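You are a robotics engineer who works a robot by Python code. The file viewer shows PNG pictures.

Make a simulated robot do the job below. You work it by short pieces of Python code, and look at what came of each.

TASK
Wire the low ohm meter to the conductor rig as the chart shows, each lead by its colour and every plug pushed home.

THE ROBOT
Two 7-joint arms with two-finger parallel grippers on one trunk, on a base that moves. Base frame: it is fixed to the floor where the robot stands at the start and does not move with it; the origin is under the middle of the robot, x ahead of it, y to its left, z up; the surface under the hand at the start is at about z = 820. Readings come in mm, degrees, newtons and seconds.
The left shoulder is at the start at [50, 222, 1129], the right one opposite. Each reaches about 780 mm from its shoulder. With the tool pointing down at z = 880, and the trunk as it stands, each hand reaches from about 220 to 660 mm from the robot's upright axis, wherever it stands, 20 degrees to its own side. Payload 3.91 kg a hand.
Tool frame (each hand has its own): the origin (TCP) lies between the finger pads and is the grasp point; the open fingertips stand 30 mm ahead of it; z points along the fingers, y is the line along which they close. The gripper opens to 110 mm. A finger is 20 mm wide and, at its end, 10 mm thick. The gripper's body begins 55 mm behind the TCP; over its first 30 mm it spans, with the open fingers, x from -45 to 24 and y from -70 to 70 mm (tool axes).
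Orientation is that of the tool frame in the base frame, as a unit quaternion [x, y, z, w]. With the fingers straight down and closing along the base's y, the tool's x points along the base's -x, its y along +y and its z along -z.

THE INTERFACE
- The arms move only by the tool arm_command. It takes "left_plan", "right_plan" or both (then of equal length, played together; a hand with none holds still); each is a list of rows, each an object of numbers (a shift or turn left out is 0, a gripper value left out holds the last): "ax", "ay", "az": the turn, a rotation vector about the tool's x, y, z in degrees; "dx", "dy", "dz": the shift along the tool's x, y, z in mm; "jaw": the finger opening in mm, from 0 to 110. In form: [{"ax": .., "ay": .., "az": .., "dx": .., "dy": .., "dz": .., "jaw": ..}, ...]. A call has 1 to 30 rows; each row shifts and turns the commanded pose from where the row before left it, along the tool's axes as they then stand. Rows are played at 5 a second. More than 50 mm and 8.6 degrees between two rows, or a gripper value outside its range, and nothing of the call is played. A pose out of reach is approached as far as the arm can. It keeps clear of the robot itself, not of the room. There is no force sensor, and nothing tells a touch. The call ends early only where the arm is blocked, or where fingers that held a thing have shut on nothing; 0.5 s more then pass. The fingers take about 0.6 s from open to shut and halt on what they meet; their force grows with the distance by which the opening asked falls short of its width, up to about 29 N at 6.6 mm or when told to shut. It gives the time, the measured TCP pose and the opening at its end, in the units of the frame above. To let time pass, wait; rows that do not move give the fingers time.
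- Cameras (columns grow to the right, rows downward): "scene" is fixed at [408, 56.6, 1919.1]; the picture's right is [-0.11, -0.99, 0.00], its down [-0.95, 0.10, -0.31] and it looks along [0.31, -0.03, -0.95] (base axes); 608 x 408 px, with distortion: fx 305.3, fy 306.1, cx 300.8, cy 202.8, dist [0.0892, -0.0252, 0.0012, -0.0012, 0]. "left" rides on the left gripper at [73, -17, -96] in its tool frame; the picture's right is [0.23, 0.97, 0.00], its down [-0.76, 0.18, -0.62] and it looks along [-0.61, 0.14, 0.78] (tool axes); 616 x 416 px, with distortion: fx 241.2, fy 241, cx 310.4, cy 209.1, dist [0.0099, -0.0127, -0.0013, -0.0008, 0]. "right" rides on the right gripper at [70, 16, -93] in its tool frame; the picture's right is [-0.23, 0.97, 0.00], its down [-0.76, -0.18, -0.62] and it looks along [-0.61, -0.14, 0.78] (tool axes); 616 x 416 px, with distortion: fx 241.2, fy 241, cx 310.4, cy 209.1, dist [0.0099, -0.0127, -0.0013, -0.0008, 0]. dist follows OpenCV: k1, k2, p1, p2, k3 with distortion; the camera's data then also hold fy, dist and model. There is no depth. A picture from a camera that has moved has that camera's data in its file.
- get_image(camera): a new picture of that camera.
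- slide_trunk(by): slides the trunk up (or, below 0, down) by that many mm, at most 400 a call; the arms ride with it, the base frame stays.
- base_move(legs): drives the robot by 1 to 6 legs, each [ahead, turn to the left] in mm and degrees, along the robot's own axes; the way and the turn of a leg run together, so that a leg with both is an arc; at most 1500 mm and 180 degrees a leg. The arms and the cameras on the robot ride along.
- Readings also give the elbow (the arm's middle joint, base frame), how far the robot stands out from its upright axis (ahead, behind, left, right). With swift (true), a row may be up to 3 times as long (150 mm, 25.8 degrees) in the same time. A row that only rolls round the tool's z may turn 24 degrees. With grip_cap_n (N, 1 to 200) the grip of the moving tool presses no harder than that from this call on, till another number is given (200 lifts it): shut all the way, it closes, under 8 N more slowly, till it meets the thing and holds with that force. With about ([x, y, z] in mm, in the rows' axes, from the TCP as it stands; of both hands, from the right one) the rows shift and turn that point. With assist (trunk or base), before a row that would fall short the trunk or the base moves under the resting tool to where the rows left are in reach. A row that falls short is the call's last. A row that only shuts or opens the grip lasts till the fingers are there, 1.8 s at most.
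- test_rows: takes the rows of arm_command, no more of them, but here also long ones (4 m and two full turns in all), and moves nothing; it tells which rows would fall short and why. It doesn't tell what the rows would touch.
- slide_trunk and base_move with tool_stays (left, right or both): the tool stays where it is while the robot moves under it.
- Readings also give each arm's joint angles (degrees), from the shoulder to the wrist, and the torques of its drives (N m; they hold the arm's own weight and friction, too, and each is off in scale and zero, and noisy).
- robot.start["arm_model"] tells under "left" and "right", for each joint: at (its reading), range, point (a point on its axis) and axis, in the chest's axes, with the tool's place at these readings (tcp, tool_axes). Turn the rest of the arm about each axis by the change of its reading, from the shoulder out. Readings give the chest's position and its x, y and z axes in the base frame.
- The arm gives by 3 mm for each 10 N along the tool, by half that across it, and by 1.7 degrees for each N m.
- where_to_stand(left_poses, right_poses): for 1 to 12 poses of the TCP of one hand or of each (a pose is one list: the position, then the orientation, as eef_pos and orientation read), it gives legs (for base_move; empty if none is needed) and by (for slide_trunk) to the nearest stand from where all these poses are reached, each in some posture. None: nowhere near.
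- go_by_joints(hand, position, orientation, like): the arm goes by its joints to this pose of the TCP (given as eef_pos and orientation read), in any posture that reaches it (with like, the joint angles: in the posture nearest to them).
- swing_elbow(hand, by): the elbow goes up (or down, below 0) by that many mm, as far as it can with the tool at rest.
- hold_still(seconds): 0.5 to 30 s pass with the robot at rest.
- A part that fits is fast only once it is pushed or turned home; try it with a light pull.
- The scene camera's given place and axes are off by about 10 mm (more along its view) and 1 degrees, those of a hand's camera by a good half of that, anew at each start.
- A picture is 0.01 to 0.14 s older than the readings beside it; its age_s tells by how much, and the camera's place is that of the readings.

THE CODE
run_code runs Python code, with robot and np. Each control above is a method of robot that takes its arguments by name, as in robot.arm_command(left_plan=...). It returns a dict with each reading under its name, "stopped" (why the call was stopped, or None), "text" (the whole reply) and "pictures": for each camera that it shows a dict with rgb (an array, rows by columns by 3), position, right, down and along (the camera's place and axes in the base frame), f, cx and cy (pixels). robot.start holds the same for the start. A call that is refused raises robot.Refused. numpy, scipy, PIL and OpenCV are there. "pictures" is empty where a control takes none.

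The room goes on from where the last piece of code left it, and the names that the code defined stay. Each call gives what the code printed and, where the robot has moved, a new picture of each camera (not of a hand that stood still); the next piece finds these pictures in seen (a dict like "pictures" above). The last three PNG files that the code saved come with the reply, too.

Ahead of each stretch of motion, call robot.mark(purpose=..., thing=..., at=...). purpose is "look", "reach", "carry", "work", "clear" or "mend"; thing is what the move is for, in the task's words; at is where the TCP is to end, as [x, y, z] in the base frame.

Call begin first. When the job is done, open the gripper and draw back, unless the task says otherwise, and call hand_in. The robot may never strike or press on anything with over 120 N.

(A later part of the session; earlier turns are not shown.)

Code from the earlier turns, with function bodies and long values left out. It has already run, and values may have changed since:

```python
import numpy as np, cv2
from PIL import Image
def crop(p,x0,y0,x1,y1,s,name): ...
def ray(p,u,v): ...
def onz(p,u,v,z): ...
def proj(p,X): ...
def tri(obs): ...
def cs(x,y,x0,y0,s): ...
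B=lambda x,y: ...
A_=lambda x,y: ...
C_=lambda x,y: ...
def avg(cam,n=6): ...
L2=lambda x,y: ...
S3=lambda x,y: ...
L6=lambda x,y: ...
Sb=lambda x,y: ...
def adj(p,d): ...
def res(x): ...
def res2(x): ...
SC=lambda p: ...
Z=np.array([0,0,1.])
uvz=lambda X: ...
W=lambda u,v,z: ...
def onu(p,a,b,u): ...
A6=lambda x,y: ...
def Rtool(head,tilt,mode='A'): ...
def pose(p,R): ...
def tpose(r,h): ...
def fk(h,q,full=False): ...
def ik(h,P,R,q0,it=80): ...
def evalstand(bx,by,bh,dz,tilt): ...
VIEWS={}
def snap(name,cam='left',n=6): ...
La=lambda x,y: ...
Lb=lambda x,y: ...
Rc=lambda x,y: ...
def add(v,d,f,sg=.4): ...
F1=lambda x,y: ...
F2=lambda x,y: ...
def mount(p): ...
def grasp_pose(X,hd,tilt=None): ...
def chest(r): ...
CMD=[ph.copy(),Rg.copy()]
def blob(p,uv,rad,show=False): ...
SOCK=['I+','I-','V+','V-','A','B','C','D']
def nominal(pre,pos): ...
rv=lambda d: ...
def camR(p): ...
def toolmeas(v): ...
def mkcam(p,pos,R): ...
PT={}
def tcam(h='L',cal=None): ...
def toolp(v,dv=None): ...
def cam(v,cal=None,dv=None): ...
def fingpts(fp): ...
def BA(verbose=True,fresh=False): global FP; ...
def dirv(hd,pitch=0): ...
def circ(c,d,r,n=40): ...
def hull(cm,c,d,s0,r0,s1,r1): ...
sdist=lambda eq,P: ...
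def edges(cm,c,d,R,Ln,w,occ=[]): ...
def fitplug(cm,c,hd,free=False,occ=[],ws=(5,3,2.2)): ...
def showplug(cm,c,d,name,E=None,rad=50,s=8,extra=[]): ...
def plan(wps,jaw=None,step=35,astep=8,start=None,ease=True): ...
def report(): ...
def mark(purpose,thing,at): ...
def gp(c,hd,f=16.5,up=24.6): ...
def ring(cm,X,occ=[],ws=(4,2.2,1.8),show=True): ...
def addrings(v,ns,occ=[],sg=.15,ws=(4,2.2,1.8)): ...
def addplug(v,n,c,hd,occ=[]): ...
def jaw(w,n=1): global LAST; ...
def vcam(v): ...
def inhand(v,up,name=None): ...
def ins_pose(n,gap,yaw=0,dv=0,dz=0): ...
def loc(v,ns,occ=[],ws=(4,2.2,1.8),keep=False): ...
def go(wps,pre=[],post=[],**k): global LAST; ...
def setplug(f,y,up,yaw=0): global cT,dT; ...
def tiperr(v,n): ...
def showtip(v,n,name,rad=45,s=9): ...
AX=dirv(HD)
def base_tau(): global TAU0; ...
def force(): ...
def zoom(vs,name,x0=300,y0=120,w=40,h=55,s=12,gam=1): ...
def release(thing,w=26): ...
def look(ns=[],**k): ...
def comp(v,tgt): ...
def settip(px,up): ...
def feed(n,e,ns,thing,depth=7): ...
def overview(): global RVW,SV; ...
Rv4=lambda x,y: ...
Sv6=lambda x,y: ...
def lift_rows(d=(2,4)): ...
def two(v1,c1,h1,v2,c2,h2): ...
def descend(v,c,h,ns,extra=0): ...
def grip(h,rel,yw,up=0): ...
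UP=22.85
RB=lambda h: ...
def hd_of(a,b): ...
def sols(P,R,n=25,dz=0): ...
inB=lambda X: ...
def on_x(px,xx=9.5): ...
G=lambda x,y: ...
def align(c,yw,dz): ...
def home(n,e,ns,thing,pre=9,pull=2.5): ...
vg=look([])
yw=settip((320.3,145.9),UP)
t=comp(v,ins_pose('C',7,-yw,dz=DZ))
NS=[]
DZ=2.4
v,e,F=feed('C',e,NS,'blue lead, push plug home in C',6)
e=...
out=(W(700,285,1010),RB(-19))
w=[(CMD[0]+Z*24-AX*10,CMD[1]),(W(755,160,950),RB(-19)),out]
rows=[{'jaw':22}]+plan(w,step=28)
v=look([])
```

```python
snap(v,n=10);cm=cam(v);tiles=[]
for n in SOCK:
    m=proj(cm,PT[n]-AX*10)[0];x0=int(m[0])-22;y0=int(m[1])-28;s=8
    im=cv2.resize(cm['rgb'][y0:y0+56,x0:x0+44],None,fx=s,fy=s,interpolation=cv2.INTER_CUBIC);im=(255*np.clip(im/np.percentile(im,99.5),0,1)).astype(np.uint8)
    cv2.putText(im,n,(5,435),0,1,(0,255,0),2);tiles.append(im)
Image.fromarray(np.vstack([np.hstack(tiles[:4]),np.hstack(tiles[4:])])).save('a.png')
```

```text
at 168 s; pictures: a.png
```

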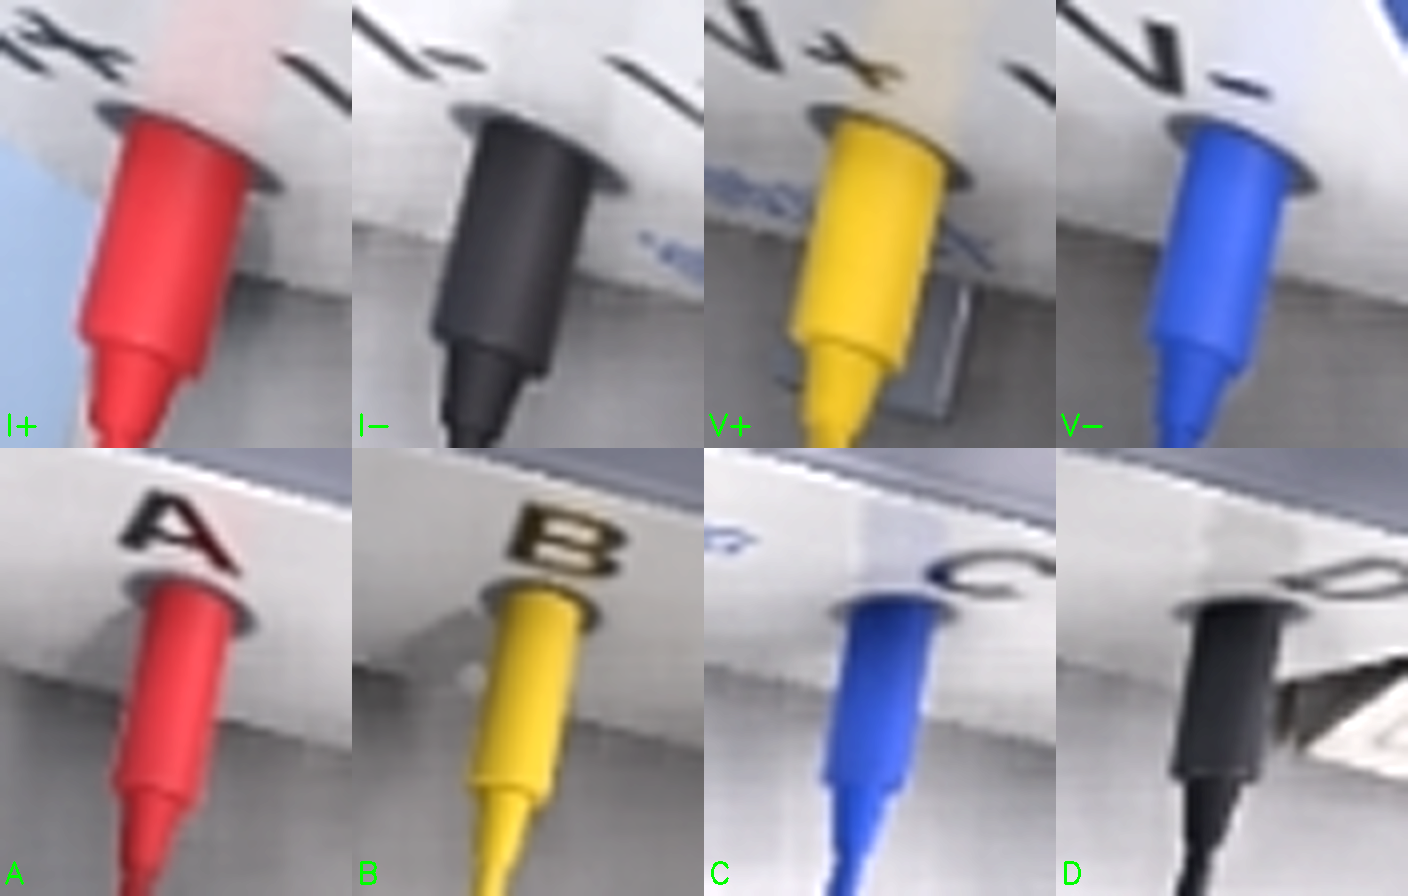

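Request:
hand_in()

```text
Handed in.
```

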